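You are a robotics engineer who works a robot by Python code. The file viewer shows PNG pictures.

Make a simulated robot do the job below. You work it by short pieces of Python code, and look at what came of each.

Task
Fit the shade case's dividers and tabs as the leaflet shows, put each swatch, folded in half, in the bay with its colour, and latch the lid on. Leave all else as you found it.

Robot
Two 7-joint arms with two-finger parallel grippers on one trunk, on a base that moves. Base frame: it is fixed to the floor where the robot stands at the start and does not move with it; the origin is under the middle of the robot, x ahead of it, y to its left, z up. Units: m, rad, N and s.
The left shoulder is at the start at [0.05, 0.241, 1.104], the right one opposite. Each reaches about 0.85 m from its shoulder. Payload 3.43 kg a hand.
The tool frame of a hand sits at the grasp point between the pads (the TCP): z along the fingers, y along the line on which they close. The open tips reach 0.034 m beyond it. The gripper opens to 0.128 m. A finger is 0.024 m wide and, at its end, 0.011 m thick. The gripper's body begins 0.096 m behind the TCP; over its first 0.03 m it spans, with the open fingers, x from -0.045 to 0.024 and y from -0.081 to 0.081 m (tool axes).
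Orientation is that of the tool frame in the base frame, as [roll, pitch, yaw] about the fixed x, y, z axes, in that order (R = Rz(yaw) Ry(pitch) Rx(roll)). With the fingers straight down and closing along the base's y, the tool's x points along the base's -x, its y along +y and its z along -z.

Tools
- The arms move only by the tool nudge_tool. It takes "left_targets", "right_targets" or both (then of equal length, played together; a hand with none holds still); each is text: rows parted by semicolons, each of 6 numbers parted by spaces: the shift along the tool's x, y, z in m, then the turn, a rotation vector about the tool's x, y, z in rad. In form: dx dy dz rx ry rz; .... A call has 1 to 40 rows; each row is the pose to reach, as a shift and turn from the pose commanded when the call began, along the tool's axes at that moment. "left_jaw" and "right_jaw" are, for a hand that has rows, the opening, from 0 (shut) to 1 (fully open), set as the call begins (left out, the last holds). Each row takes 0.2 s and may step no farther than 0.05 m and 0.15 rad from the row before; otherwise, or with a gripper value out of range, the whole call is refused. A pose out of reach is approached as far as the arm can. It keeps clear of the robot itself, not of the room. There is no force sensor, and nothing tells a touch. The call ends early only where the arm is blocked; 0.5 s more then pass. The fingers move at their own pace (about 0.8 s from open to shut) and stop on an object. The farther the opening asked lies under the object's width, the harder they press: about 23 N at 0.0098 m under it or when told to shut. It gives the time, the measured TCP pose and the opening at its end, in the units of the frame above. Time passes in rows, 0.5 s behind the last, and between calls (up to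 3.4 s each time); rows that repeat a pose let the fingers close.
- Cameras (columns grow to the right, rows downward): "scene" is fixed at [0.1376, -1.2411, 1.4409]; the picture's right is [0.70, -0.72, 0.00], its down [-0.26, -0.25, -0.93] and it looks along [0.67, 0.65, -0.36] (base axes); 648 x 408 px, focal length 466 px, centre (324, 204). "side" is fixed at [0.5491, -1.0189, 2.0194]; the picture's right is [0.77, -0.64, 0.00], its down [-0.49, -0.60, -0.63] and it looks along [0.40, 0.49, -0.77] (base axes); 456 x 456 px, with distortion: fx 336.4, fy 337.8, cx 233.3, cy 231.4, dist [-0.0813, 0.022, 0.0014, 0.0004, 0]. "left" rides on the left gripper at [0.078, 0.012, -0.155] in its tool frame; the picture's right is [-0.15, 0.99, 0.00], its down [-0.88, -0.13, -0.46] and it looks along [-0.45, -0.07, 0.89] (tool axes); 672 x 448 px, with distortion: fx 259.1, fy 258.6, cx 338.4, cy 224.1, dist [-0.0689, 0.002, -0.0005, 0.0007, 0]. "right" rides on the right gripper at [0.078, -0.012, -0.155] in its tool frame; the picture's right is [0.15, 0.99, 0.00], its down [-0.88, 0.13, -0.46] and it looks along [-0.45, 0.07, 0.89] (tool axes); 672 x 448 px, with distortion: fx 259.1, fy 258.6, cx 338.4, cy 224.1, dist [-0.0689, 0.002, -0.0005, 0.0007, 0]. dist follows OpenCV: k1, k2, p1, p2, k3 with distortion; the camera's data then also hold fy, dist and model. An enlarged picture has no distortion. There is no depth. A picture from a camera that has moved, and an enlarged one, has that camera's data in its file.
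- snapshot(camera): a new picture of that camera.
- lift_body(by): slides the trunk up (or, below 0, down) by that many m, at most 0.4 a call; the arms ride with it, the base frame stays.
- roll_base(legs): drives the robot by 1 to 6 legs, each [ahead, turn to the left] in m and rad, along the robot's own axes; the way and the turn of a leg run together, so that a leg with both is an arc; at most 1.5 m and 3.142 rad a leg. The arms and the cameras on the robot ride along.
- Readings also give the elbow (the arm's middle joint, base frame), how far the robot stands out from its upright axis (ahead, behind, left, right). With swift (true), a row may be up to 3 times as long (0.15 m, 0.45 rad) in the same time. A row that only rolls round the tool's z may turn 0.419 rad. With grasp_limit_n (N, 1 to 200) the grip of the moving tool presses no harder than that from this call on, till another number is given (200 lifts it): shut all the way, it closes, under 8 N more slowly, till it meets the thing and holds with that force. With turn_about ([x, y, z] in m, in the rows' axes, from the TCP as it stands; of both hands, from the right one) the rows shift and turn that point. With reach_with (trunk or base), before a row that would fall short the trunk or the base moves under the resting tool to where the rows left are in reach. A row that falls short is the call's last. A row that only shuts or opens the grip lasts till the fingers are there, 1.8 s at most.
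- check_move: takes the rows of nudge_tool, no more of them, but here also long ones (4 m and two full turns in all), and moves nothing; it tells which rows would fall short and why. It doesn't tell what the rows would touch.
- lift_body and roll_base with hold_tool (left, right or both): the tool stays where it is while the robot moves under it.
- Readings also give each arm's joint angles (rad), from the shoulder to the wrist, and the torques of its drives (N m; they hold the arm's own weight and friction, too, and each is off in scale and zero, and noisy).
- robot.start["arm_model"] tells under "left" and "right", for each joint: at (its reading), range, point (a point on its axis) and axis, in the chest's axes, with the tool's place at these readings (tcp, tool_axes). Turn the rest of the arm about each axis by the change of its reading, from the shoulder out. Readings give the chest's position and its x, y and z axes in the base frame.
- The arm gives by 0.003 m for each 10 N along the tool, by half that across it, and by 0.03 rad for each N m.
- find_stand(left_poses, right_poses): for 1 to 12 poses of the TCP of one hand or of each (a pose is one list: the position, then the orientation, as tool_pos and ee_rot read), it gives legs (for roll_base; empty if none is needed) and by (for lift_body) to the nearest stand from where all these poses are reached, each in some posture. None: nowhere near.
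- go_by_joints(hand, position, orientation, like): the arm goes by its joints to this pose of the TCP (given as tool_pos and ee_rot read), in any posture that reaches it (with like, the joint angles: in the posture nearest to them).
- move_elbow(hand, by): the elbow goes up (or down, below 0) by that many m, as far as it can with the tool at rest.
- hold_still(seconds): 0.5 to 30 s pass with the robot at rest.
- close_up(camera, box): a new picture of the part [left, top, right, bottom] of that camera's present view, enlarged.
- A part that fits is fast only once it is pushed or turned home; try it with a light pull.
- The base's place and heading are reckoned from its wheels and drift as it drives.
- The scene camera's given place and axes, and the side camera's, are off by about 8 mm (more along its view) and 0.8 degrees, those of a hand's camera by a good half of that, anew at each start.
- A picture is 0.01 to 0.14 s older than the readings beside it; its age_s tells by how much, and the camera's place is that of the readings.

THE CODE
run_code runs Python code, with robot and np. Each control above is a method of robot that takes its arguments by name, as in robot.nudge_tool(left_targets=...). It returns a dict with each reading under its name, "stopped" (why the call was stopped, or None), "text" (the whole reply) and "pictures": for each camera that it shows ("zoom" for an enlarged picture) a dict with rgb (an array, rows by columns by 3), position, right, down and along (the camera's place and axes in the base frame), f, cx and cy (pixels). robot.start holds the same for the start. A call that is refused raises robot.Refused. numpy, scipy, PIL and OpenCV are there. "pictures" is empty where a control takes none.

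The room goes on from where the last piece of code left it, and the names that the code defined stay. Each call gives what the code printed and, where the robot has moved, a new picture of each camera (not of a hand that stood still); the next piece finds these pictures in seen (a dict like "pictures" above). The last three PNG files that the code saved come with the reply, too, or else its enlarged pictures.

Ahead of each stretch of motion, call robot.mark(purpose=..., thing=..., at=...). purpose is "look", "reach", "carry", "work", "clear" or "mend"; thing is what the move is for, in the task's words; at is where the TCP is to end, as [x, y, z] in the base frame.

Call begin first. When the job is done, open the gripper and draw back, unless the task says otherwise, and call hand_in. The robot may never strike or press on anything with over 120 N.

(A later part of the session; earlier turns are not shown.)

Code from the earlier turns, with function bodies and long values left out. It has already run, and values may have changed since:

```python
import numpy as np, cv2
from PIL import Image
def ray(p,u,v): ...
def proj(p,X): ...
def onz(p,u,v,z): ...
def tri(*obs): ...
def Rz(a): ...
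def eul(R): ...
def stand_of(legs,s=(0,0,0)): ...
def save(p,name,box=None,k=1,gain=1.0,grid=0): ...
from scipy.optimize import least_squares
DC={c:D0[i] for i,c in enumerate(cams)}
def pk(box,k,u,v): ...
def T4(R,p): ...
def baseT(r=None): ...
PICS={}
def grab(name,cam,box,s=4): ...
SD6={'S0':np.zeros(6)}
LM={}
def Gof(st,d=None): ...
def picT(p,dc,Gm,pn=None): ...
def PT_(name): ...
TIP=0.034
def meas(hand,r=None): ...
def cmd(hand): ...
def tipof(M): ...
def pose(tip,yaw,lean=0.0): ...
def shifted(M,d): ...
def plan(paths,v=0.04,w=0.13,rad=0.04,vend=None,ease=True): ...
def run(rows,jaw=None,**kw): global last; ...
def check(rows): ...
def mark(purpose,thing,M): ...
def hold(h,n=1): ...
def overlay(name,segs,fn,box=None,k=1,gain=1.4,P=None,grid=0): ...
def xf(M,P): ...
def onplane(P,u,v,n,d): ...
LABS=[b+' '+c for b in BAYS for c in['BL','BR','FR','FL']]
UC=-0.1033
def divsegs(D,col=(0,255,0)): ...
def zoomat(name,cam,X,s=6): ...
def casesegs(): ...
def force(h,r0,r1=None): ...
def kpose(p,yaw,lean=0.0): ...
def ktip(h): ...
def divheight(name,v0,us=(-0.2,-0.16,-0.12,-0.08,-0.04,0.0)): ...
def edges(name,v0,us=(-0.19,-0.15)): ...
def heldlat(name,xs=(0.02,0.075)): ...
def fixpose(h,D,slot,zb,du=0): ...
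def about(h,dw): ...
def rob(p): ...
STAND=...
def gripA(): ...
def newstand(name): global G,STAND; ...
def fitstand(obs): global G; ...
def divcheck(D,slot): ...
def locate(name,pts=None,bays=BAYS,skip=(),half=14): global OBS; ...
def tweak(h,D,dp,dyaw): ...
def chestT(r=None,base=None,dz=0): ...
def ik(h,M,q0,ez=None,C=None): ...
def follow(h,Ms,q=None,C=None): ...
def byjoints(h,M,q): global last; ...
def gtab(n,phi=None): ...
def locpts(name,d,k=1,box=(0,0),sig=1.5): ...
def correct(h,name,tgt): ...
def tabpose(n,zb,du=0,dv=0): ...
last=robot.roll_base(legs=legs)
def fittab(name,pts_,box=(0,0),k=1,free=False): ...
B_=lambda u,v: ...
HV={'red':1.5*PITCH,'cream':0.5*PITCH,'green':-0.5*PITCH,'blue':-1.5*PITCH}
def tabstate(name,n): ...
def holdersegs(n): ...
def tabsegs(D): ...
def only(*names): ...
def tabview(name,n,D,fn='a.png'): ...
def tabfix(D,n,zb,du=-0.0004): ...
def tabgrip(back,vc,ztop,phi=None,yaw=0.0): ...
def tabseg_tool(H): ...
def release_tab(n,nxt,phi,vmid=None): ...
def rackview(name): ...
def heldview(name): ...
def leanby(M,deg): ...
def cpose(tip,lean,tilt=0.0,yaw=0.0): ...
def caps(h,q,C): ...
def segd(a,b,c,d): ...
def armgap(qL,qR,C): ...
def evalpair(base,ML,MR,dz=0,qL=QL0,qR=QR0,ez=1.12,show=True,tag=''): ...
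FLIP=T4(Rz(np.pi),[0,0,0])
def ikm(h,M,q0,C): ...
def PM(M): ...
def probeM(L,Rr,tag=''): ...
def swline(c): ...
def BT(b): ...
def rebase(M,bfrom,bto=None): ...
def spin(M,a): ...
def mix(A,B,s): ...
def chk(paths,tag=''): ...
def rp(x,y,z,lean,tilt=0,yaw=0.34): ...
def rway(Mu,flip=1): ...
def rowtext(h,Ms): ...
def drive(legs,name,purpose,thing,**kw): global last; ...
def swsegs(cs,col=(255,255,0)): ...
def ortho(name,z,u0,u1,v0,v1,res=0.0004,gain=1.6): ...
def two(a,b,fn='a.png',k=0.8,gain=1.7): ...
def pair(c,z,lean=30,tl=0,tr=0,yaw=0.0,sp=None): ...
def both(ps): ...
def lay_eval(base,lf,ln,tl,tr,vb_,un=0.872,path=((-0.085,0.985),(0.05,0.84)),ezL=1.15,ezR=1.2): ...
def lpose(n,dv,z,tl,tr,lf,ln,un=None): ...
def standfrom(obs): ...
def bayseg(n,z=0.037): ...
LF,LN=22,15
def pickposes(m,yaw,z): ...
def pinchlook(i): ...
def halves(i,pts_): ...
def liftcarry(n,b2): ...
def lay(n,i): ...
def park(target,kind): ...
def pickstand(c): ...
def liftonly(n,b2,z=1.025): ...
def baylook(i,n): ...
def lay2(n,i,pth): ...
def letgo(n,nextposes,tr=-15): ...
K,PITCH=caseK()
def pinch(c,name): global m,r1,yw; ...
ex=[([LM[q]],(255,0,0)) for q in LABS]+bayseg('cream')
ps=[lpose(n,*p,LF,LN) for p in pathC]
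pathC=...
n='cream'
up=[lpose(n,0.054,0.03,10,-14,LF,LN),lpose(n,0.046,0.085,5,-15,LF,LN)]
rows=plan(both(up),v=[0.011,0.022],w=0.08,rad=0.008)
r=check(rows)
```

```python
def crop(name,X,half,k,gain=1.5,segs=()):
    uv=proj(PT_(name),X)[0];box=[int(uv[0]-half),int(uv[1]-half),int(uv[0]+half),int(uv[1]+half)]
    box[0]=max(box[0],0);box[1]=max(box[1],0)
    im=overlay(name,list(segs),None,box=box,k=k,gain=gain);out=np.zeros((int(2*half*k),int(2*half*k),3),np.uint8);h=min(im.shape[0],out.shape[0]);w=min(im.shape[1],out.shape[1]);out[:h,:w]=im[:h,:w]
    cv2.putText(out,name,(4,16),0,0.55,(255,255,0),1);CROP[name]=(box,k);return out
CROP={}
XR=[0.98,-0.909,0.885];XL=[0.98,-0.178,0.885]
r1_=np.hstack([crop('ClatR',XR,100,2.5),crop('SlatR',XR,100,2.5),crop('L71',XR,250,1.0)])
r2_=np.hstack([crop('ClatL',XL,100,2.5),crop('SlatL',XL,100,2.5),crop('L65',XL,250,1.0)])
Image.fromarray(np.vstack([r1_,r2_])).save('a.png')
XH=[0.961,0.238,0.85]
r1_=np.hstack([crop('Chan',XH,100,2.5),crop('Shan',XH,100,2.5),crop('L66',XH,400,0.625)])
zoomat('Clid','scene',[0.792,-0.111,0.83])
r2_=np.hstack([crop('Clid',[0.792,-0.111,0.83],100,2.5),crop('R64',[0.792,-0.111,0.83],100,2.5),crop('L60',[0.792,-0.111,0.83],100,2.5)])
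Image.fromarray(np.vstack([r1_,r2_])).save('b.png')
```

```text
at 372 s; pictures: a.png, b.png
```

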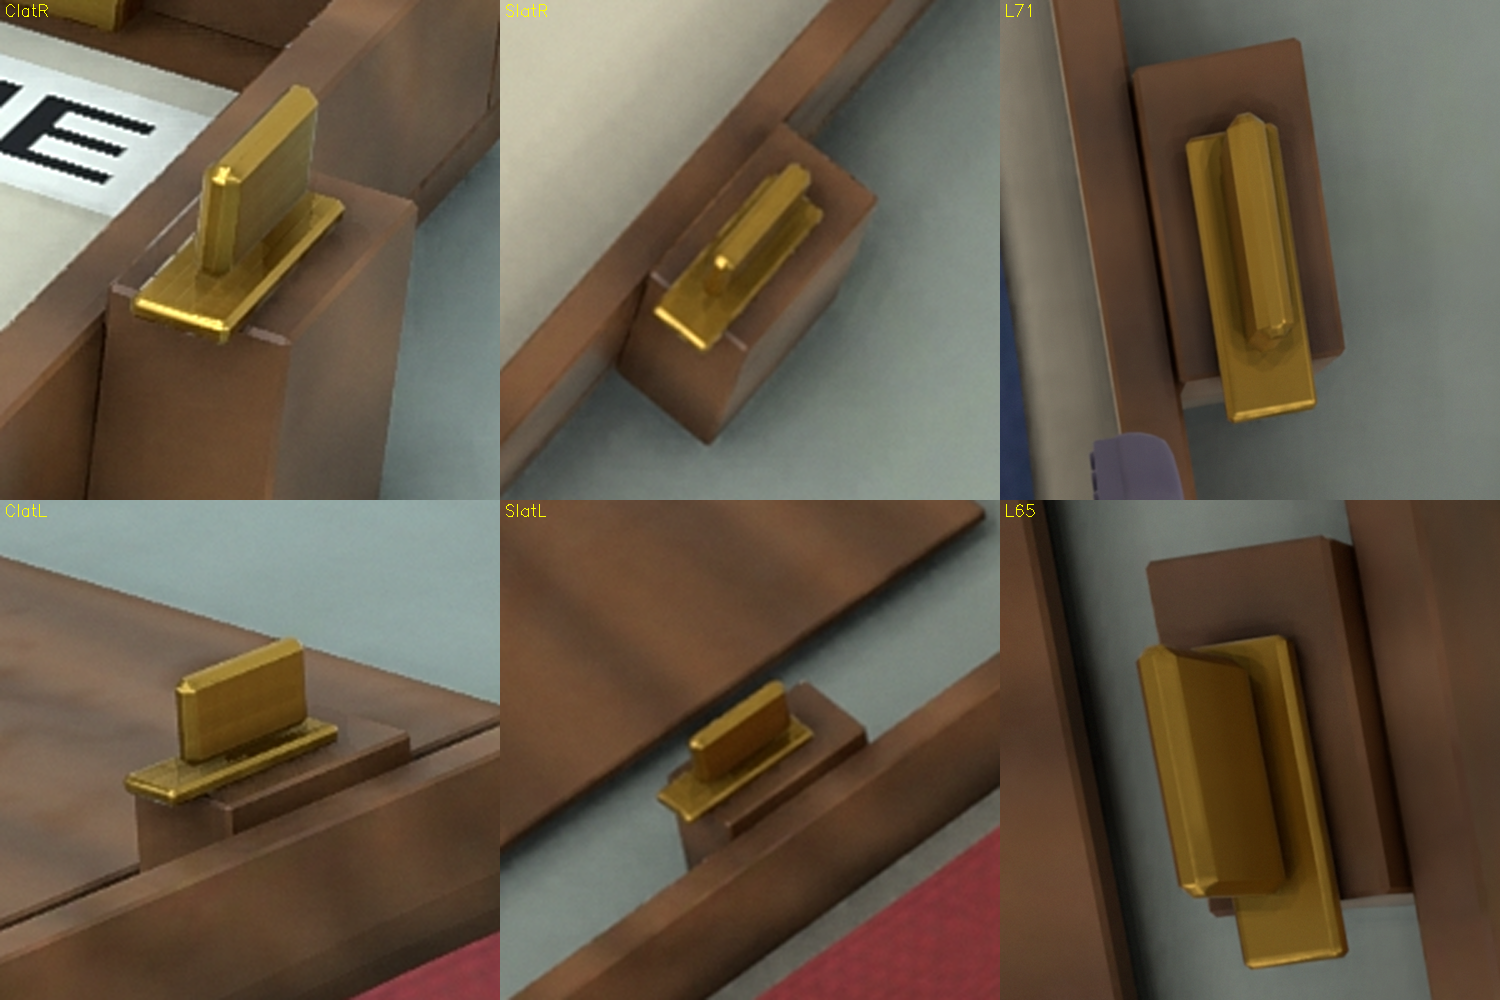

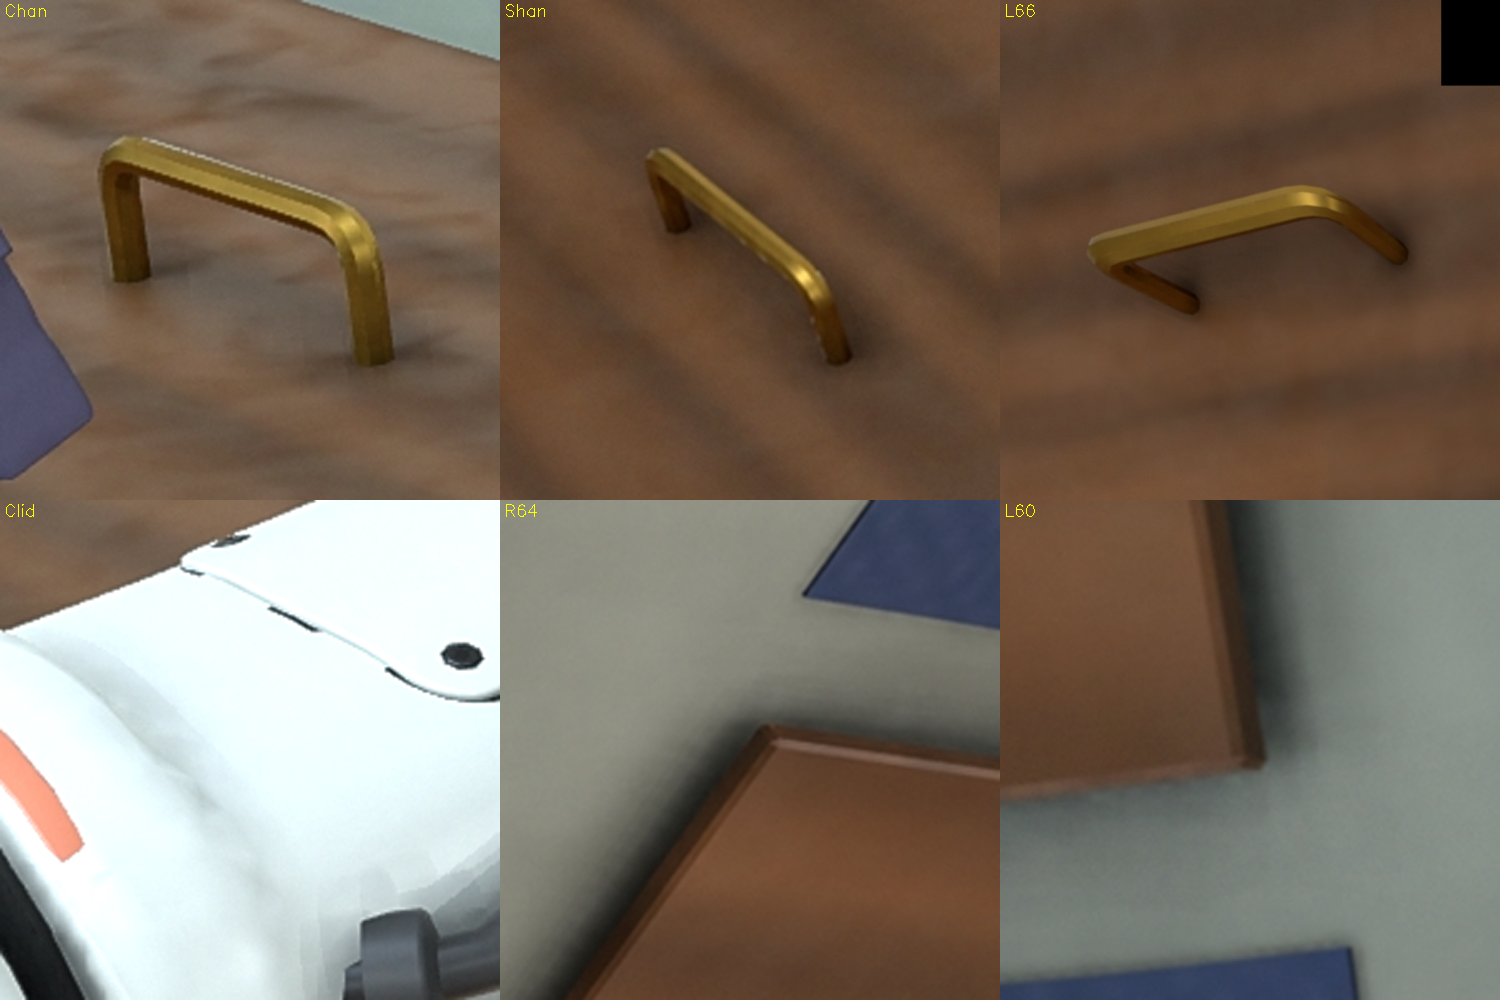

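```python
def T3(*oo):
    X,e=tri(*[(PT_(n),*pk(CROP[n][0],CROP[n][1],x,y)) for n,x,y in oo]);return X,e
Ki=np.linalg.inv(K)
def show(tag,*oo):
    X,e=T3(*oo);print(tag,'T',np.round(X,4),'K',np.round(1000*(xf(Ki,X)[0]-[UC,0,0]),1),e);return X
LAT={}
LAT['R postFin']=show('R post front inner',('ClatR',112,286),('SlatR',151,272),('L71',182,381))
LAT['R postFout']=show('R post front outer',('ClatR',291,343),('SlatR',247,345),('L71',344,353))
LAT['R postBout']=show('R post back outer',('ClatR',415,205),('SlatR',376,198),('L71',299,39))
LAT['R postBin']=show('R post back inner',('SlatR',282,122),('L71',132,70))
LAT['R barFin']=show('R bar front inner',('ClatR',133,301),('SlatR',155,308),('L71',229,418))
LAT['R barFout']=show('R bar front outer',('ClatR',228,330),('SlatR',207,346),('L71',315,405))
LAT['R barBout']=show('R bar back outer',('ClatR',345,205),('SlatR',323,212),('L71',275,124))
LAT['R finF']=show('R fin front',('ClatR',225,172),('SlatR',222,260),('L71',274,326))
LAT['R finB']=show('R fin back',('ClatR',299,92),('SlatR',296,170),('L71',246,120))
LAT['L postBin']=show('L post back inner',('ClatL',408,236),('SlatL',366,232),('L65',325,37))
LAT['L postFin']=show('L post front inner',('ClatL',231,309),('SlatL',230,327),('L65',389,392))
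LAT['L postBout']=show('L post back outer',('SlatL',304,182),('L65',148,63))
LAT['L barFout']=show('L bar front outer',('ClatL',126,279),('SlatL',159,298),('L65',248,466))
LAT['L barFin']=show('L bar front inner',('ClatL',173,293),('SlatL',189,318),('L65',346,453))
LAT['L barBin']=show('L bar back inner',('ClatL',337,230),('SlatL',313,231),('L65',284,137))
LAT['L finF']=show('L fin front',('ClatL',186,185),('SlatL',198,244),('L65',197,387))
LAT['L finB']=show('L fin back',('ClatL',289,143),('SlatL',275,186),('L65',158,152))
hl=show('handle foot L',('Chan',131,277),('Shan',178,228),('L66',190,303));hr=show('handle foot R',('Chan',374,360),('Shan',338,358),('L66',398,254))
print((hl+hr)/2,np.mean([LM['l'+k] for k in('FL','FR','BR','BL')],0))
uc=(hl+hr)[0]/2
for n,pp in [('Chan',[(135,152),(335,213)]),('Shan',[(168,160),(300,268)]),('L66',[(110,252),(300,200)])]:
    print(n,[np.round(onplane(PT_(n),*pk(*CROP[n],*p_),[1,0,0],uc),4) for p_ in pp])
show('h1',('Chan',335,213),('Shan',300,268),('L66',300,200))
for n in ['kFL','kFR','kBL','outer BR','inner BR','inner FR']: print(n,np.round(1000*(xf(Ki,LM[n])[0]-[UC,0,0]),1))
```

```text
R post front inner T [ 0.9598 -0.8941  0.8828] K [ -27.4 -350.1   49.6] [0.0004, 0.0, 0.0004]
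R post front outer T [ 0.9602 -0.923   0.883 ] K [ -27.1 -379.1   49.8] [0.0006, 0.0009, 0.0005]
R post back outer T [ 1.0148 -0.9227  0.8825] K [  27.6 -379.    49.3] [0.0001, 0.0004, 0.0004]
R post back inner T [ 1.0157 -0.8933  0.8811] K [  28.5 -349.6   47.9] [0.0, 0.0]
R bar front inner T [ 0.9514 -0.9009  0.8863] K [ -35.8 -357.    53.1] [0.0001, 0.0001, 0.0001]
R bar front outer T [ 0.9516 -0.9162  0.8868] K [ -35.7 -372.2   53.5] [0.0003, 0.0005, 0.0004]
R bar back outer T [ 1.0003 -0.916   0.8868] K [  13.  -372.3   53.5] [0.0002, 0.0002, 0.0001]
R fin front T [ 0.9635 -0.9084  0.9064] K [ -23.7 -364.5   73.1] [0.0004, 0.0003, 0.0003]
R fin back T [ 0.9955 -0.908   0.9065] K [   8.3 -364.2   73.3] [0.0002, 0.001, 0.0008]
L post back inner T [ 1.0108 -0.1947  0.8827] K [ 26.6 349.   49.4] [0.0003, 0.0007, 0.0004]
L post front inner T [ 0.956  -0.1958  0.8835] K [-28.1 348.1  50.3] [0.0002, 0.0002, 0.0005]
L post back outer T [ 1.0107 -0.166   0.8833] K [ 26.6 377.7  50.1] [0.0001, 0.0001]
L bar front outer T [ 0.947  -0.1739  0.8877] K [-37.1 370.1  54.5] [0.0002, 0.0006, 0.0005]
L bar front inner T [ 0.9471 -0.1888  0.8883] K [-37.  355.2  55. ] [0.0004, 0.0007, 0.0008]
L bar back inner T [ 0.9964 -0.1875  0.8873] K [ 12.2 356.2  54.1] [0.0003, 0.0008, 0.0006]
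L fin front T [ 0.9591 -0.1815  0.9076] K [-25.  362.4  74.3] [0.0002, 0.0006, 0.0005]
L fin back T [ 0.9915 -0.18    0.9068] K [  7.4 363.8  73.6] [0.0007, 0.0003, 0.0009]
handle foot L T [0.9571 0.2856 0.8346] K [-25.  829.5   1.4] [0.0005, 0.0003, 0.0007]
handle foot R T [0.958  0.1868 0.834 ] K [-24.5 730.8   0.8] [0.0002, 0.0003, 0.0002]
[0.9575 0.2362 0.8343] [0.9589 0.2376 0.8316]
Chan [array([0.9575, 0.2775, 0.8695]), array([0.9575, 0.1947, 0.8707])]
Shan [array([0.9575, 0.2748, 0.8734]), array([0.9575, 0.193 , 0.8736])]
L66 [array([0.9575, 0.278 , 0.8683]), array([0.9575, 0.1949, 0.8705])]
h1 T [0.9586 0.1961 0.8701] K [-23.9 740.   36.9] [0.0001, 0.0006, 0.0007]
kFL [-167.6  347.3   43.6]
kFR [-167.6 -350.8   42.8]
kBL [168.1 344.8  42.9]
outer BR [ 169.8 -349.    42.7]
inner BR [ 157.8 -338.2   43. ]
inner FR [-157.9 -338.5   43.3]
at 372 s; pictures: none, as the robot has not moved
```

```python
HAN=np.array([0.9585,0.2370,0.8705])
b0=baseT();legs=[[-0.03,0],[-0.11,-np.pi/2-b0[2]]];e=stand_of(legs,b0);legs.append([-(0.39-e[1]),0]);b1=np.array(stand_of(legs,b0));print(legs,b1)
hL=rebase(pose(np.r_[HAN[:2],0.965],np.pi/2,0),b1)
hR=BT(b0)@cpose([0.43,-0.16,0.98],15,0,0.2)@FLIP
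cL,cR=cmd('left'),cmd('right')
wL=[shifted(mix(cL,hL,0.12),[0,0,0.035]),shifted(mix(cL,hL,0.55),[-0.02,0,0.015]),hL];wR=[shifted(mix(cR,hR,0.12),[0,0,0.025]),mix(cR,hR,0.6),hR]
rows=plan({'left':wL,'right':wR},v=0.042,w=0.12,rad=0.06)
for M,a,b in list(zip(rows['left'],follow('left',rows['left']),follow('right',rows['right'])))[::2]: print(np.round(tipof(M),3),np.round(a[0],2),round(a[1][2],3),round(a[2],1),'|',np.round(b[0],2),round(b[2],1))
r=chk({'left':rows['left']+[rebase(pose(np.r_[HAN[:2],z],np.pi/2,0),b1) for z in(0.85,0.95)],'right':rows['right']+[hR,hR]})
qh=follow('left',rows['left'])[-1][0]
b2=np.array([0.235,-0.385,-np.pi/2+0.035]);C2=chestT(base=b2)
for tag,M in [('lid hi',pose([0.986,-0.544,0.95],np.pi/2,0)),('lid lo',pose([0.986,-0.544,0.90],np.pi/2,0)),('Llatch',pose([0.977,-0.18,0.89],np.pi,0)),('Llatch2',pose([0.985,-0.188,0.89],np.pi*1.5,0)),('Llatch b',pose([0.977,-0.18,0.89],0,0)),('Llatch b2',pose([0.985,-0.188,0.89],np.pi*0.5,0))]:
    q,e,er=ik('left',M,qh,1.12,C2);print(tag,np.round(q,2),round(er,1))
save(PICS['S20'],'a.png',k=0.1)
```

```text
[[-0.03, 0], [-0.11, np.float64(-1.2449782747720337)], [np.float64(-0.7068458319043346), 0]] [ 0.2213  0.39   -1.5708]
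[ 1.058 -0.401  0.924] [ 1.59  0.45 -1.32  0.96 -1.93  1.47  0.83] 1.113 0.0 | [ 1.68 -0.14 -1.48  1.01 -1.54  1.33 -2.27] 0.0
[ 1.024 -0.343  0.95 ] [ 1.61  0.66 -1.29  1.21 -1.86  1.58  0.82] 1.118 0.0 | [ 1.73 -0.03 -1.47  1.18 -1.53  1.38 -2.2 ] 0.0
[ 0.979 -0.272  0.958] [ 1.6   0.9  -1.26  1.46 -1.77  1.66  0.79] 1.116 0.0 | [ 1.75  0.09 -1.47  1.34 -1.53  1.41 -2.14] 0.0
[ 0.933 -0.201  0.958] [ 1.59  1.13 -1.23  1.64 -1.68  1.7   0.71] 1.113 0.0 | [ 1.76  0.2  -1.48  1.5  -1.53  1.44 -2.09] 0.0
[ 0.887 -0.13   0.958] [ 1.58  1.36 -1.2   1.75 -1.59  1.74  0.58] 1.111 0.0 | [ 1.78  0.32 -1.48  1.64 -1.52  1.47 -2.05] 0.0
[ 0.842 -0.058  0.959] [ 1.59  1.57 -1.19  1.79 -1.53  1.78  0.39] 1.111 0.0 | [ 1.8   0.43 -1.48  1.76 -1.52  1.5  -2.03] 0.0
[0.803 0.017 0.96 ] [ 1.6   1.73 -1.19  1.75 -1.5   1.84  0.14] 1.11 0.0 | [ 1.82  0.53 -1.47  1.86 -1.5   1.54 -2.02] 0.0
[0.764 0.093 0.962] [ 1.6   1.85 -1.18  1.63 -1.53  1.9  -0.13] 1.109 0.0 | [ 1.84  0.62 -1.47  1.94 -1.48  1.57 -2.03] 0.0
[0.726 0.169 0.963] [ 1.57  1.91 -1.15  1.45 -1.6   1.96 -0.43] 1.111 0.0 | [ 1.86  0.72 -1.46  2.01 -1.46  1.61 -2.04] 0.0
[0.695 0.23  0.965] [ 1.52  1.92 -1.1   1.25 -1.69  1.98 -0.69] 1.116 0.0 | [ 1.88  0.8  -1.45  2.06 -1.45  1.64 -2.06] 0.0
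 every row is in reach
lid hi [ 1.45  1.84 -1.09  1.14 -1.7   1.92 -0.75] 0.0
lid lo [ 1.43  1.9  -1.28  1.2  -1.59  1.74 -0.73] 0.0
Llatch [ 1.51  2.46 -1.4   0.96 -1.61  1.71  0.03] 0.0
Llatch2 [ 1.51  2.43 -1.39  0.93 -1.62  1.71  1.61] 0.0
Llatch b [ 1.48  2.52 -1.44  1.08 -1.57  1.66 -3.  ] 17.2
Llatch b2 [ 1.51  2.43 -1.39  0.93 -1.62  1.71 -1.54] 0.0
at 372 s; pictures: scene, side, a.png
```

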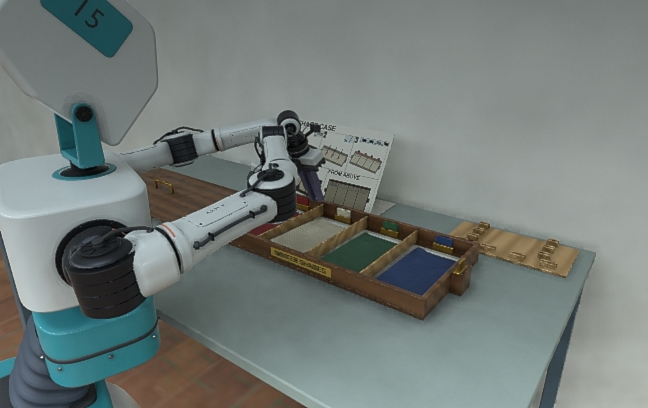

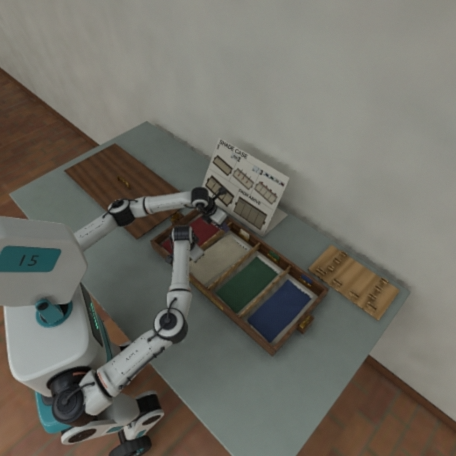

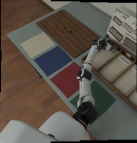

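```python
hL=rebase(pose(np.r_[HAN[:2],0.95],np.pi/2,0),b1)
wL=[shifted(mix(cL,hL,0.12),[0,0,0.03]),shifted(mix(cL,hL,0.55),[-0.02,0,0.015]),hL]
rows=plan({'left':wL,'right':wR},v=0.042,w=0.12,rad=0.06);r=check(rows);assert 'every row' in r['text']
mark('reach','lid',hL);run(rows,jaw={'left':0.04})
legs=[[round(float(a),4),round(float(b),4)] for a,b in legs]
drive(legs,'D0','reach','lid')
grab('L80','left',[0,0,672,310],4)
grab('S80','side',[140,180,340,360],6);save(PICS['S80'],'b.png',gain=1.5)
lidsegs=[([LM['l'+k] for k in('FL','FR','BR','BL','FL')],(255,255,0)),([HAN+[0,0.04,0],HAN-[0,0.04,0]],(255,0,255))]
overlay('L80',[([LM['l'+k]],(255,255,0)) for k in('FL','FR','BR','BL')]+lidsegs[1:],'a.png',k=0.45,gain=1.5)
```

```text
20 rows: every row is in reach
rows 20 t 376.8 stopped None ["left joints allow a turn about the tool's z of: [2.269, -3.665]", "right joints allow a turn about the tool's z of: [5.061, -0.873]"]
left tip [0.6894 0.2407 0.9532] err [-1.3598  1.3459  3.2   ] rot [ 1.1881 -1.4578 -0.9992] gap 0.0399 
   q [1.183, 2.0, -1.037, 1.203, -1.485, 1.791, -0.742] elbow [0.4319 0.1027 1.1547] 
   tq [-2.71, 4.57, 5.22, -1.08, -0.06, -0.19, 0.03]
right tip [ 0.6667 -0.6998  0.9811] err [ 0.7536 -0.466   1.0585] rot [ 1.5007 -0.3931 -0.995 ] gap 0.0162 
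   q [1.883, 0.787, -1.45, 2.058, -1.447, 1.642, -2.054] elbow [ 0.421  -0.9229  1.1779] 
   tq [10.9, -1.5, 4.96, -2.42, -0.13, 0.06, 0.03]
t 384.2 None []
aimed [ 0.221  0.39  -1.571] odometry [ 0.205  0.385 -1.564]
left tip [0.9517 0.2368 0.9533] err [0. 0. 0.] rot [0. 0. 0.] gap 0.0399 
   q [1.182, 2.0, -1.038, 1.206, -1.485, 1.789, -0.74] elbow [0.7375 0.4404 1.154 ] 
   tq [-2.71, 4.79, 5.2, -1.49, -0.04, -0.15, -0.01]
right tip [ 0.0583 -0.0471  0.9818] err [0. 0. 0.] rot [0. 0. 0.] gap 0.0162 
   q [1.883, 0.78, -1.449, 2.049, -1.442, 1.648, -2.056] elbow [-0.235   0.109   1.1789] 
   tq [11.38, -1.43, 4.88, -2.35, -0.17, -0.06, -0.06]
L80 (1723, 3713, 3)
S80 (1094, 1221, 3)
at 384 s; pictures: scene, right, left, side, b.png, a.png
```

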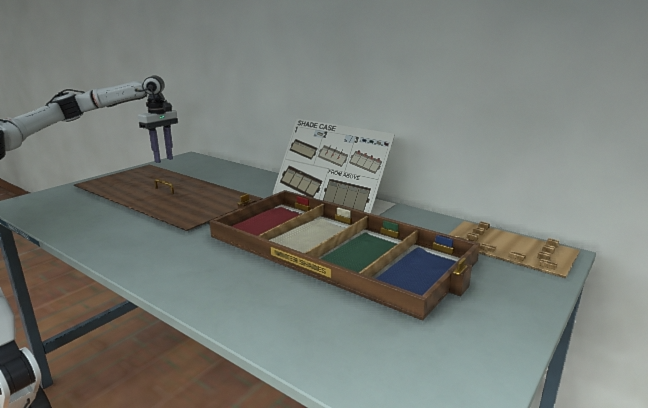

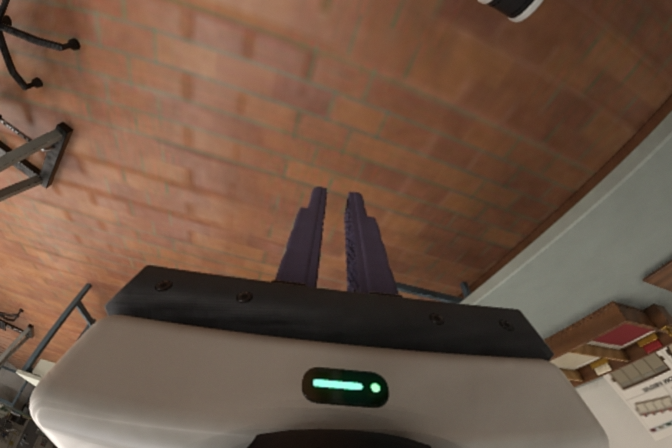

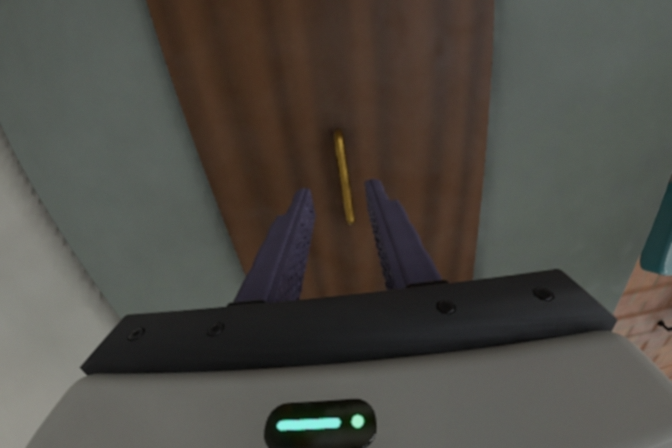

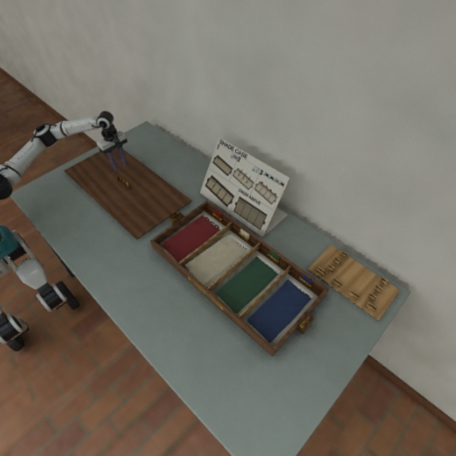

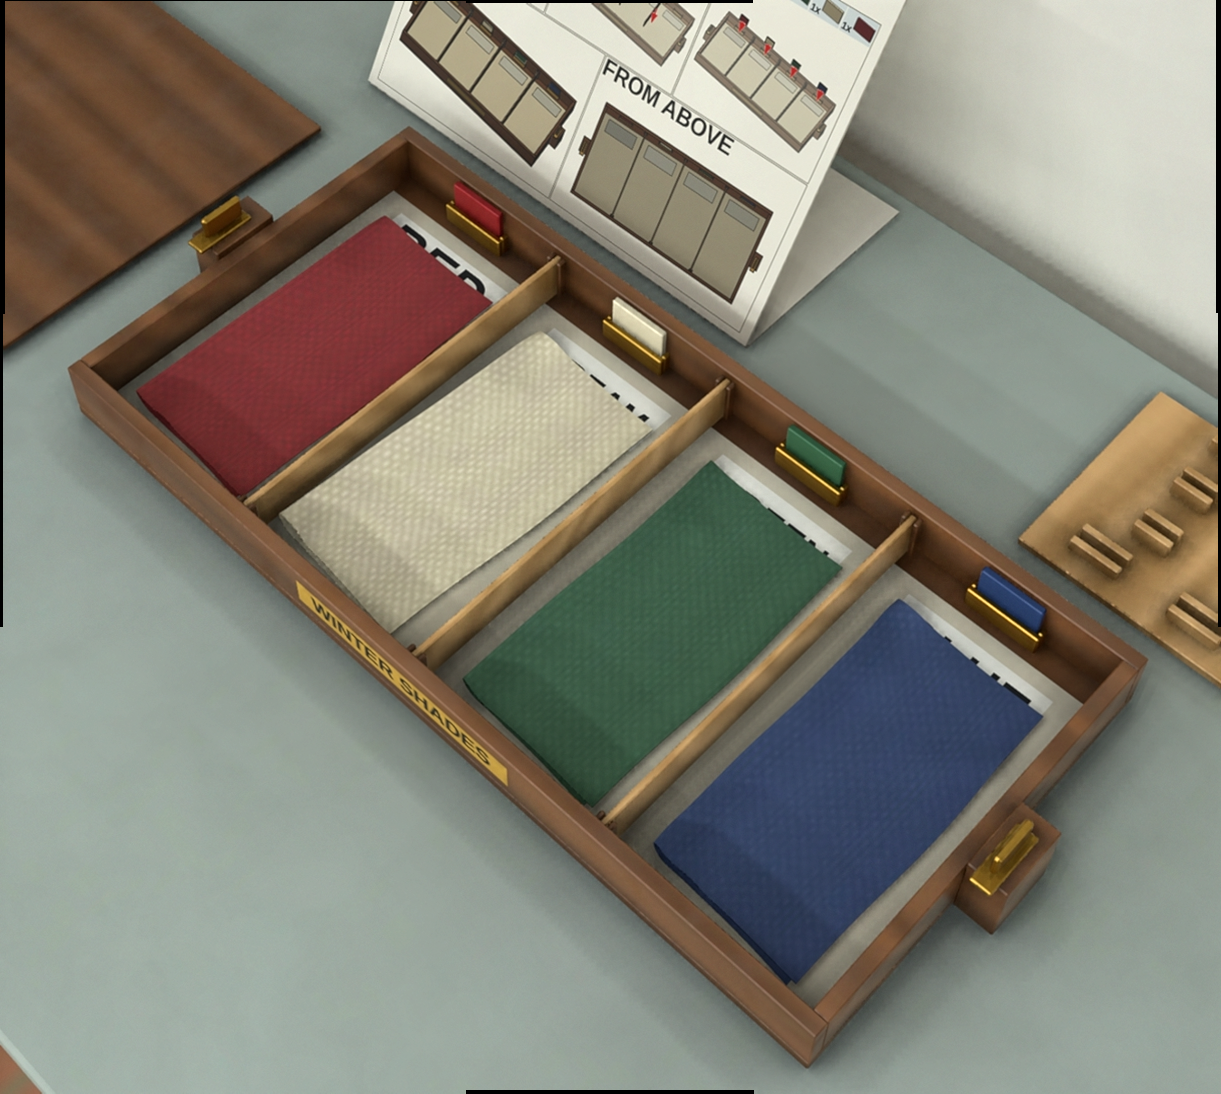

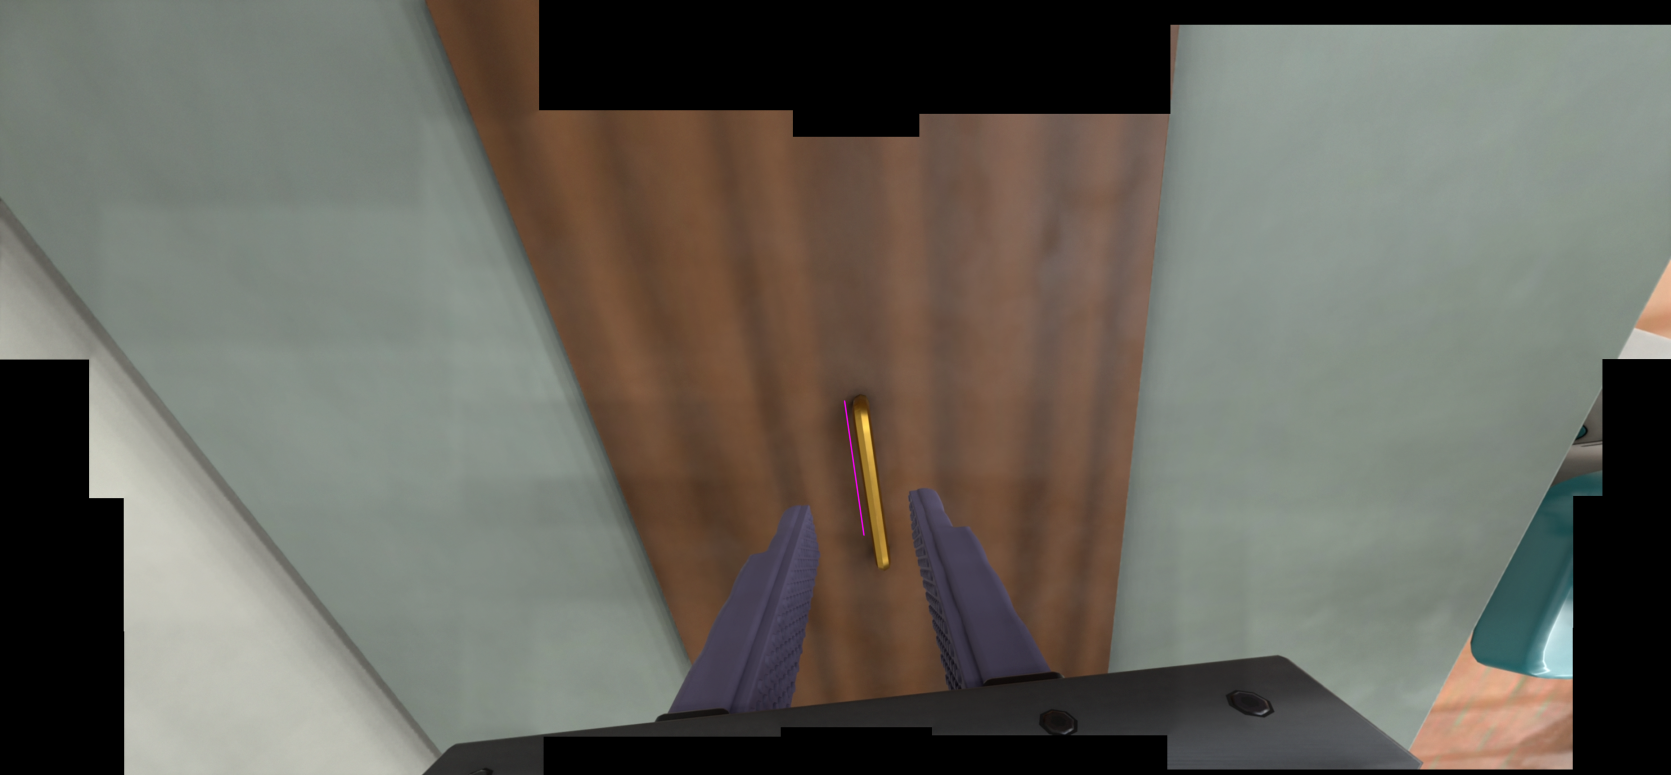

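```python
PICS['S80']['stand']='S0';P=PT_('S80');Ki=np.linalg.inv(K)
for n,pp in {'red':[(385,216),(491,301),(241,494),(137,393)],'cream':[(540,332),(651,428),(391,629),(280,516)],'green':[(711,461),(841,567),(594,806),(464,681)],'blue':[(899,599),(1043,715),(797,982),(655,845)]}.items():
    X=np.array([xf(Ki,onz(P,*p_,0.837))[0]-[UC,HV[n],0] for p_ in pp])*1000
    print(n,np.round(X[:,:2]).tolist(),'widths',np.round([np.linalg.norm(X[0]-X[1]),np.linalg.norm(X[2]-X[3])]),'lengths',np.round([np.linalg.norm(X[1]-X[2]),np.linalg.norm(X[0]-X[3])]))
from scipy.ndimage import map_coordinates,gaussian_filter1d
def edgepts(name,a,b,w=25,N=14,mode='red'):
    im=PICS[name]['rgb'].astype(np.float32);s_=im.sum(2)+30
    F=(im[...,0]-im[...,1])/s_ if mode=='red' else np.log(s_)
    a=np.array(a,float);b=np.array(b,float);d=(b-a)/np.linalg.norm(b-a);n_=np.array([-d[1],d[0]]);out=[];ts=np.arange(-w,w+.01,.25)
    for s in np.linspace(0,1,N):
        c=a+(b-a)*s;pr=np.mean([map_coordinates(F,(c[1]+ts*n_[1]+k*d[1],c[0]+ts*n_[0]+k*d[0]),order=1) for k in range(-6,7)],0)
        g_=np.abs(gaussian_filter1d(pr,4,order=1));out.append(c+ts[np.argmax(g_)]*n_)
    return np.array(out)
def linedist(P,A,B,pts_):
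    ray_=np.array([ray(P,*p_)[1] for p_ in pts_]);n_=np.cross(np.array(A)-P['position'],np.array(B)-P['position']);n_/=np.linalg.norm(n_)
    return ray_@n_*P['f']
eF=edgepts('L80',np.array([1166,150])/.45,np.array([1112,640])/.45);eB=edgepts('L80',np.array([436,30])/.45,np.array([678,640])/.45)
lite={k:v for k,v in PICS['L80'].items() if k not in('rgb','state')}
def f(x):
    P=picT(lite,DC['left'],Gof(STAND,np.r_[x[:2],0,0,0,x[2]]))
    hp=proj(P,np.array([HAN*[1,1,0]+[0,-0.0545,0.8317],HAN*[1,1,0]+[0,0.0529,0.8657]]))-np.array([(860,394),(883,570)])/.45
    return np.r_[linedist(P,LM['lFL'],LM['lFR'],eF),linedist(P,LM['lBL'],LM['lBR'],eB),2*hp.ravel()]
s=least_squares(f,SD6[STAND][[0,1,5]],x_scale=0.01,loss='soft_l1');print(s.x,np.round(s.fun,1))
SD6[STAND]=np.r_[s.x[:2],0,0,0,s.x[2]];G=Gof(STAND);print(baseT(),tipof(meas('left')),eul(meas('left')[:3,:3]))
zoomat('Cf','scene',[0.96,0.237,0.91]);zoomat('Sf','side',[0.96,0.237,0.91])
def fingersegs(h,M=None):
    M=meas(h) if M is None else M;g_=last[h+'_finger_gap']/2
    return [(xf(M,[[-.012,s*g_,0],[-.012,s*g_,TIP],[.012,s*g_,TIP],[.012,s*g_,0]]),(0,255,255)) for s in(-1,1)]
def handlesegs(L):
    a=np.linspace(0,np.pi/2,6);pts_=[[0,-0.0495,0]]+[[0,-0.0375-0.012*np.cos(x),0.0268+0.012*np.sin(x)] for x in a];pts_+=[[0,-p[1],p[2]] for p in pts_[::-1]]
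    return [(xf(L,pts_),(255,0,255))]
LID0=T4(Rz(0.0041),[HAN[0],HAN[1],0.8317])
sg=fingersegs('left')+handlesegs(LID0)
Image.fromarray(np.hstack([crop('Cf',[0.96,0.237,0.91],170,1.6,segs=sg),crop('Sf',[0.96,0.237,0.91],170,1.6,segs=sg),crop('L80',HAN,272,1.0,segs=sg)])).save('a.png')
```

```text
red [[112.0, 64.0], [109.0, -59.0], [-140.0, -58.0], [-135.0, 67.0]] widths [123. 125.] lengths [249. 247.]
cream [[113.0, 62.0], [105.0, -59.0], [-141.0, -45.0], [-133.0, 78.0]] widths [122. 124.] lengths [247. 247.]
green [[113.0, 60.0], [108.0, -64.0], [-140.0, -63.0], [-135.0, 61.0]] widths [124. 124.] lengths [248. 248.]
blue [[116.0, 61.0], [111.0, -61.0], [-138.0, -59.0], [-133.0, 61.0]] widths [123. 121.] lengths [249. 248.]
[ 0.081  -0.0139 -0.0773] [ 6.7  6.4  6.3  5.9  5.6  5.3  4.6  4.2  3.7  3.2  2.6  1.8  1.1  0.3  0.2  0.1 -0.  -0.6 -0.9 -1.4 -1.7 -2.1 -2.5 -3.2 -3.6 -4.3 -4.7 -5.1  0.4 -2.9 10.1
  4.8]
[ 0.2175  0.3842 -1.5848] [0.9606 0.2204 0.9533] [-3.137  -0.001  -1.5838]
at 384 s; pictures: a.png
```

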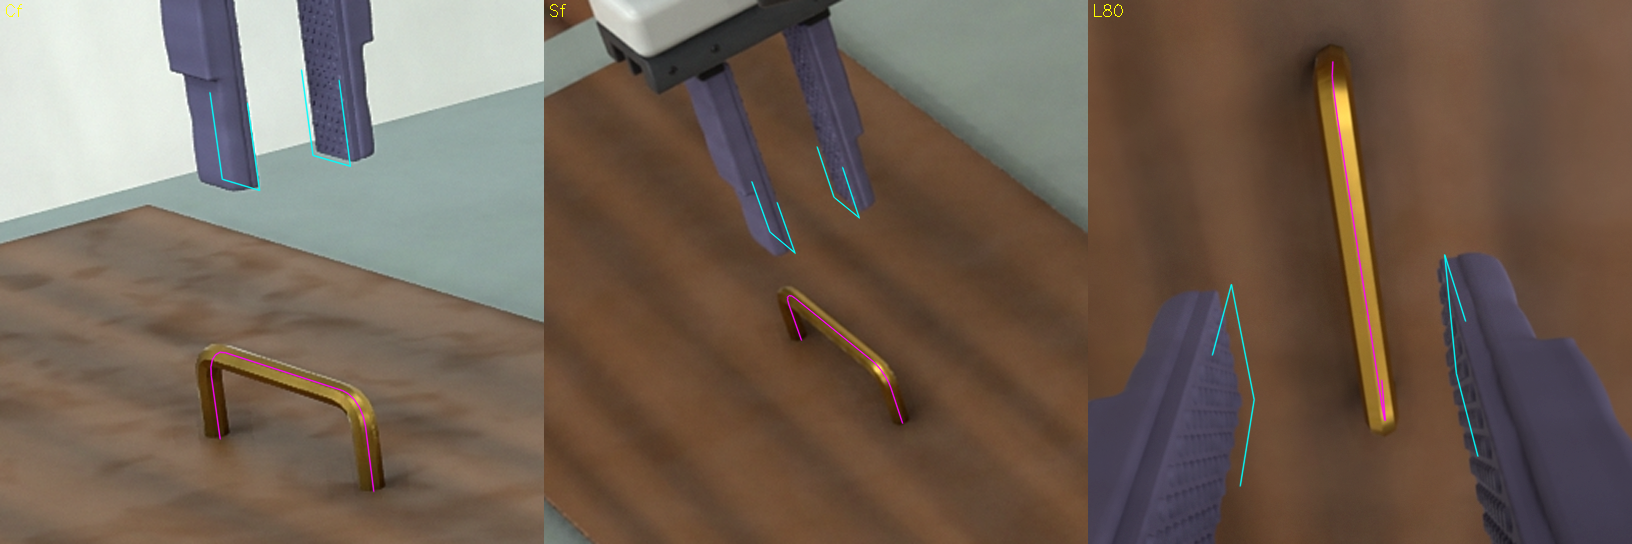

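```python
def f(x):
    P=picT(lite,DC['left'],Gof(STAND,np.r_[x[:2],0,0,0,x[2]]),np.r_[0,0,x[3],x[4],x[5],0]);w=np.array([x[6],0,0])
    hp=proj(P,np.array([HAN*[1,1,0]+[0,-0.0545,0.8317],HAN*[1,1,0]+[0,0.0529,0.8657]]))-np.array([(860,394),(883,570)])/.45
    return np.r_[linedist(P,LM['lFL']-w,LM['lFR']-w,eF),linedist(P,LM['lBL']+w,LM['lBR']+w,eB),0.5*hp.ravel(),x[3:]/[.001,.003,.003,.001]]
s=least_squares(f,np.r_[SD6[STAND][[0,1,5]],0,0,0,0],x_scale=0.01);print(np.round(s.x,4),np.round(s.fun,1))
SD6[STAND]=np.r_[s.x[:2],0,0,0,s.x[2]];G=Gof(STAND);print(baseT(),tipof(meas('left')),eul(meas('left')[:3,:3]))
gl=pose([HAN[0],HAN[1],0.8455],np.pi/2+0.0041,0)
rows=plan({'left':[shifted(gl,[0,0,0.045]),gl]},v=[0.025,0.016],rad=0.015);check(rows)
mark('reach','lid',gl);run(rows)
grab('L81','left',[0,0,672,310],4);zoomat('Cf','scene',[0.96,0.237,0.87]);zoomat('Sf','side',[0.96,0.237,0.87])
sg=fingersegs('left')+handlesegs(LID0)
Image.fromarray(np.hstack([crop('Cf',HAN,100,2.72,segs=sg),crop('Sf',HAN,100,2.72,segs=sg),crop('L81',HAN,340,0.8,segs=sg)])).save('a.png')
```

```text
[ 0.0793 -0.0188 -0.0698 -0.      0.0006 -0.0025  0.0015] [-0.1 -0.1  0.1  0.1  0.1  0.3 -0.1  0.1  0.2  0.2  0.2  0.   0.  -0.2 -0.2 -0.   0.2 -0.1  0.  -0.1 -0.   0.   0.1  0.   0.1 -0.   0.   0.1  0.2 -1.1  1.2
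  1.2 -0.   0.2 -0.8  1.5]
[ 0.2158  0.3787 -1.5773] [0.96   0.2205 0.9533] [-3.137  -0.001  -1.5763]
8 rows: every row is in reach
rows 8 t 386.9 stopped None ["left joints allow a turn about the tool's z of: [2.269, -3.84]"]
left tip [0.9599 0.2374 0.8451] err [ 1.2872  0.4769 -0.4   ] rot [-0.9889 -2.5969  0.3722] gap 0.0399 
   q [1.295, 2.058, -1.456, 1.316, -1.415, 1.477, -0.73] elbow [0.7433 0.4495 1.1414] 
   tq [-3.42, 3.89, 5.5, -1.89, 0.0, -0.2, 0.0]
L81 (1723, 3713, 3)
at 387 s; pictures: scene, left, side, a.png
```

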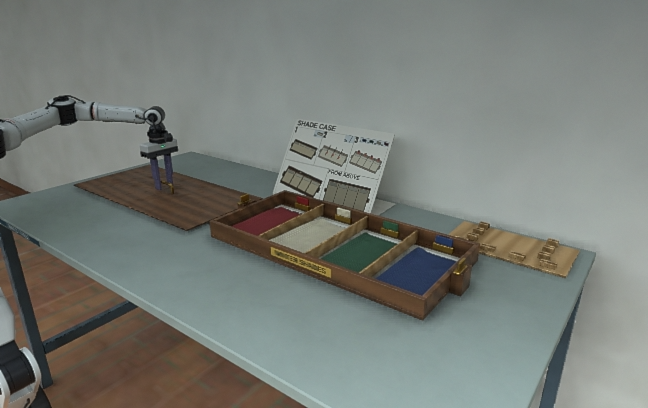

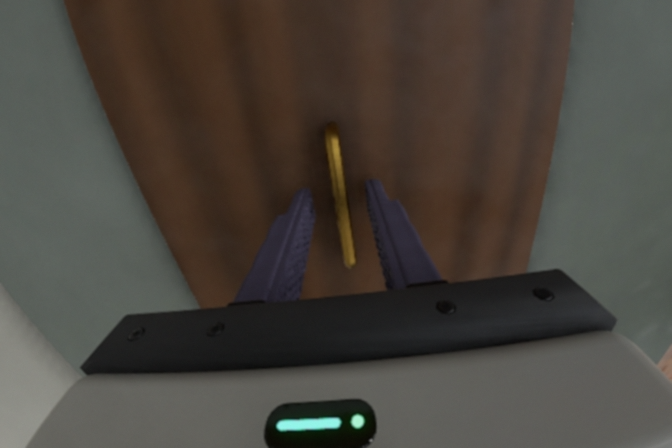

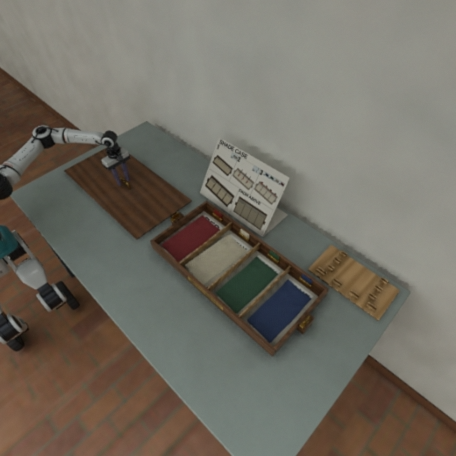

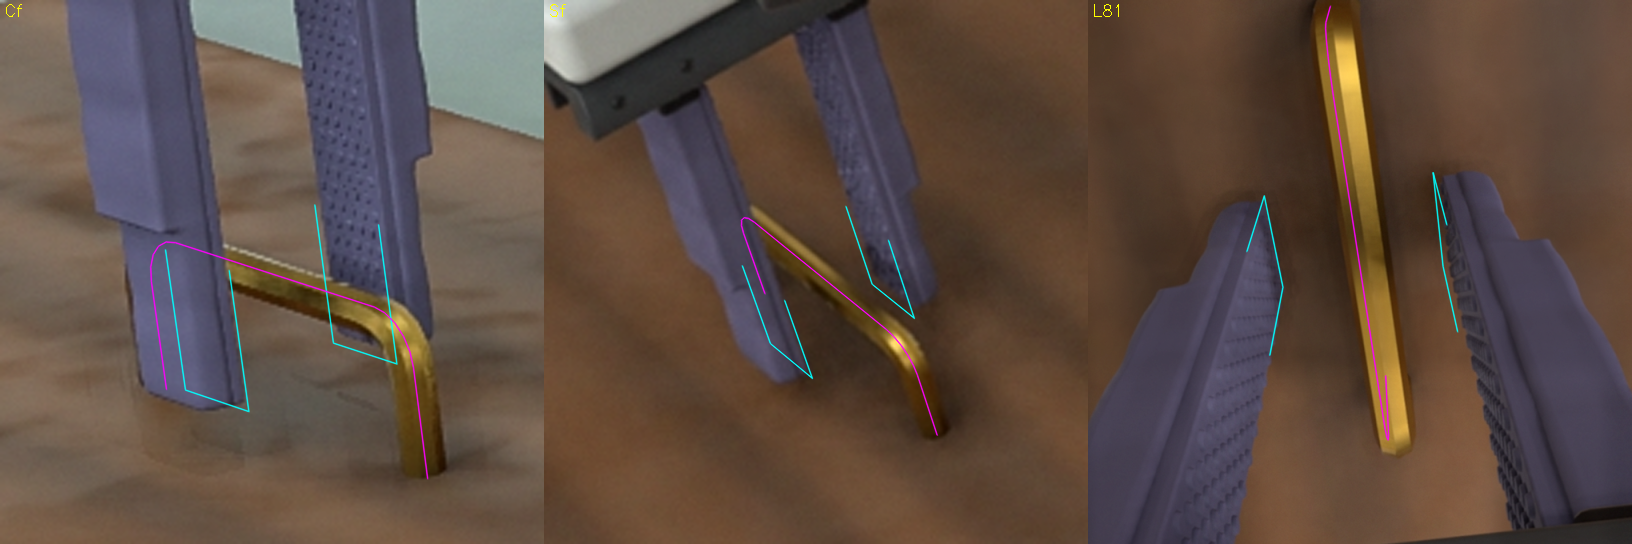

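```python
LW=(0.3367+0.003)/2;LL=0.6970/2
def lidedges(name,L,w=30,sv=(-0.10,0.10)):
    P=PT_(name);out=[]
    for s_ in(-1,1):
        uv=proj(P,xf(L,[[s_*LW,sv[0],-0.001],[s_*LW,sv[1],-0.001]]));out.append(edgepts(name,uv[0],uv[1],w=w))
    return out
eF,eB=lidedges('L81',LID0,sv=(-0.075,0.10))
im=crop('L81',HAN,420,1.2,gain=1.8,segs=handlesegs(LID0));Image.fromarray(im).save('a.png')
im=overlay('L81',[],None,k=0.4,gain=1.5)
for p_ in np.vstack([eF,eB]): cv2.circle(im,tuple(int(x) for x in p_*0.4),3,(0,255,255),1)
Image.fromarray(im).save('b.png')
```

```text
at 387 s; pictures: a.png, b.png
```

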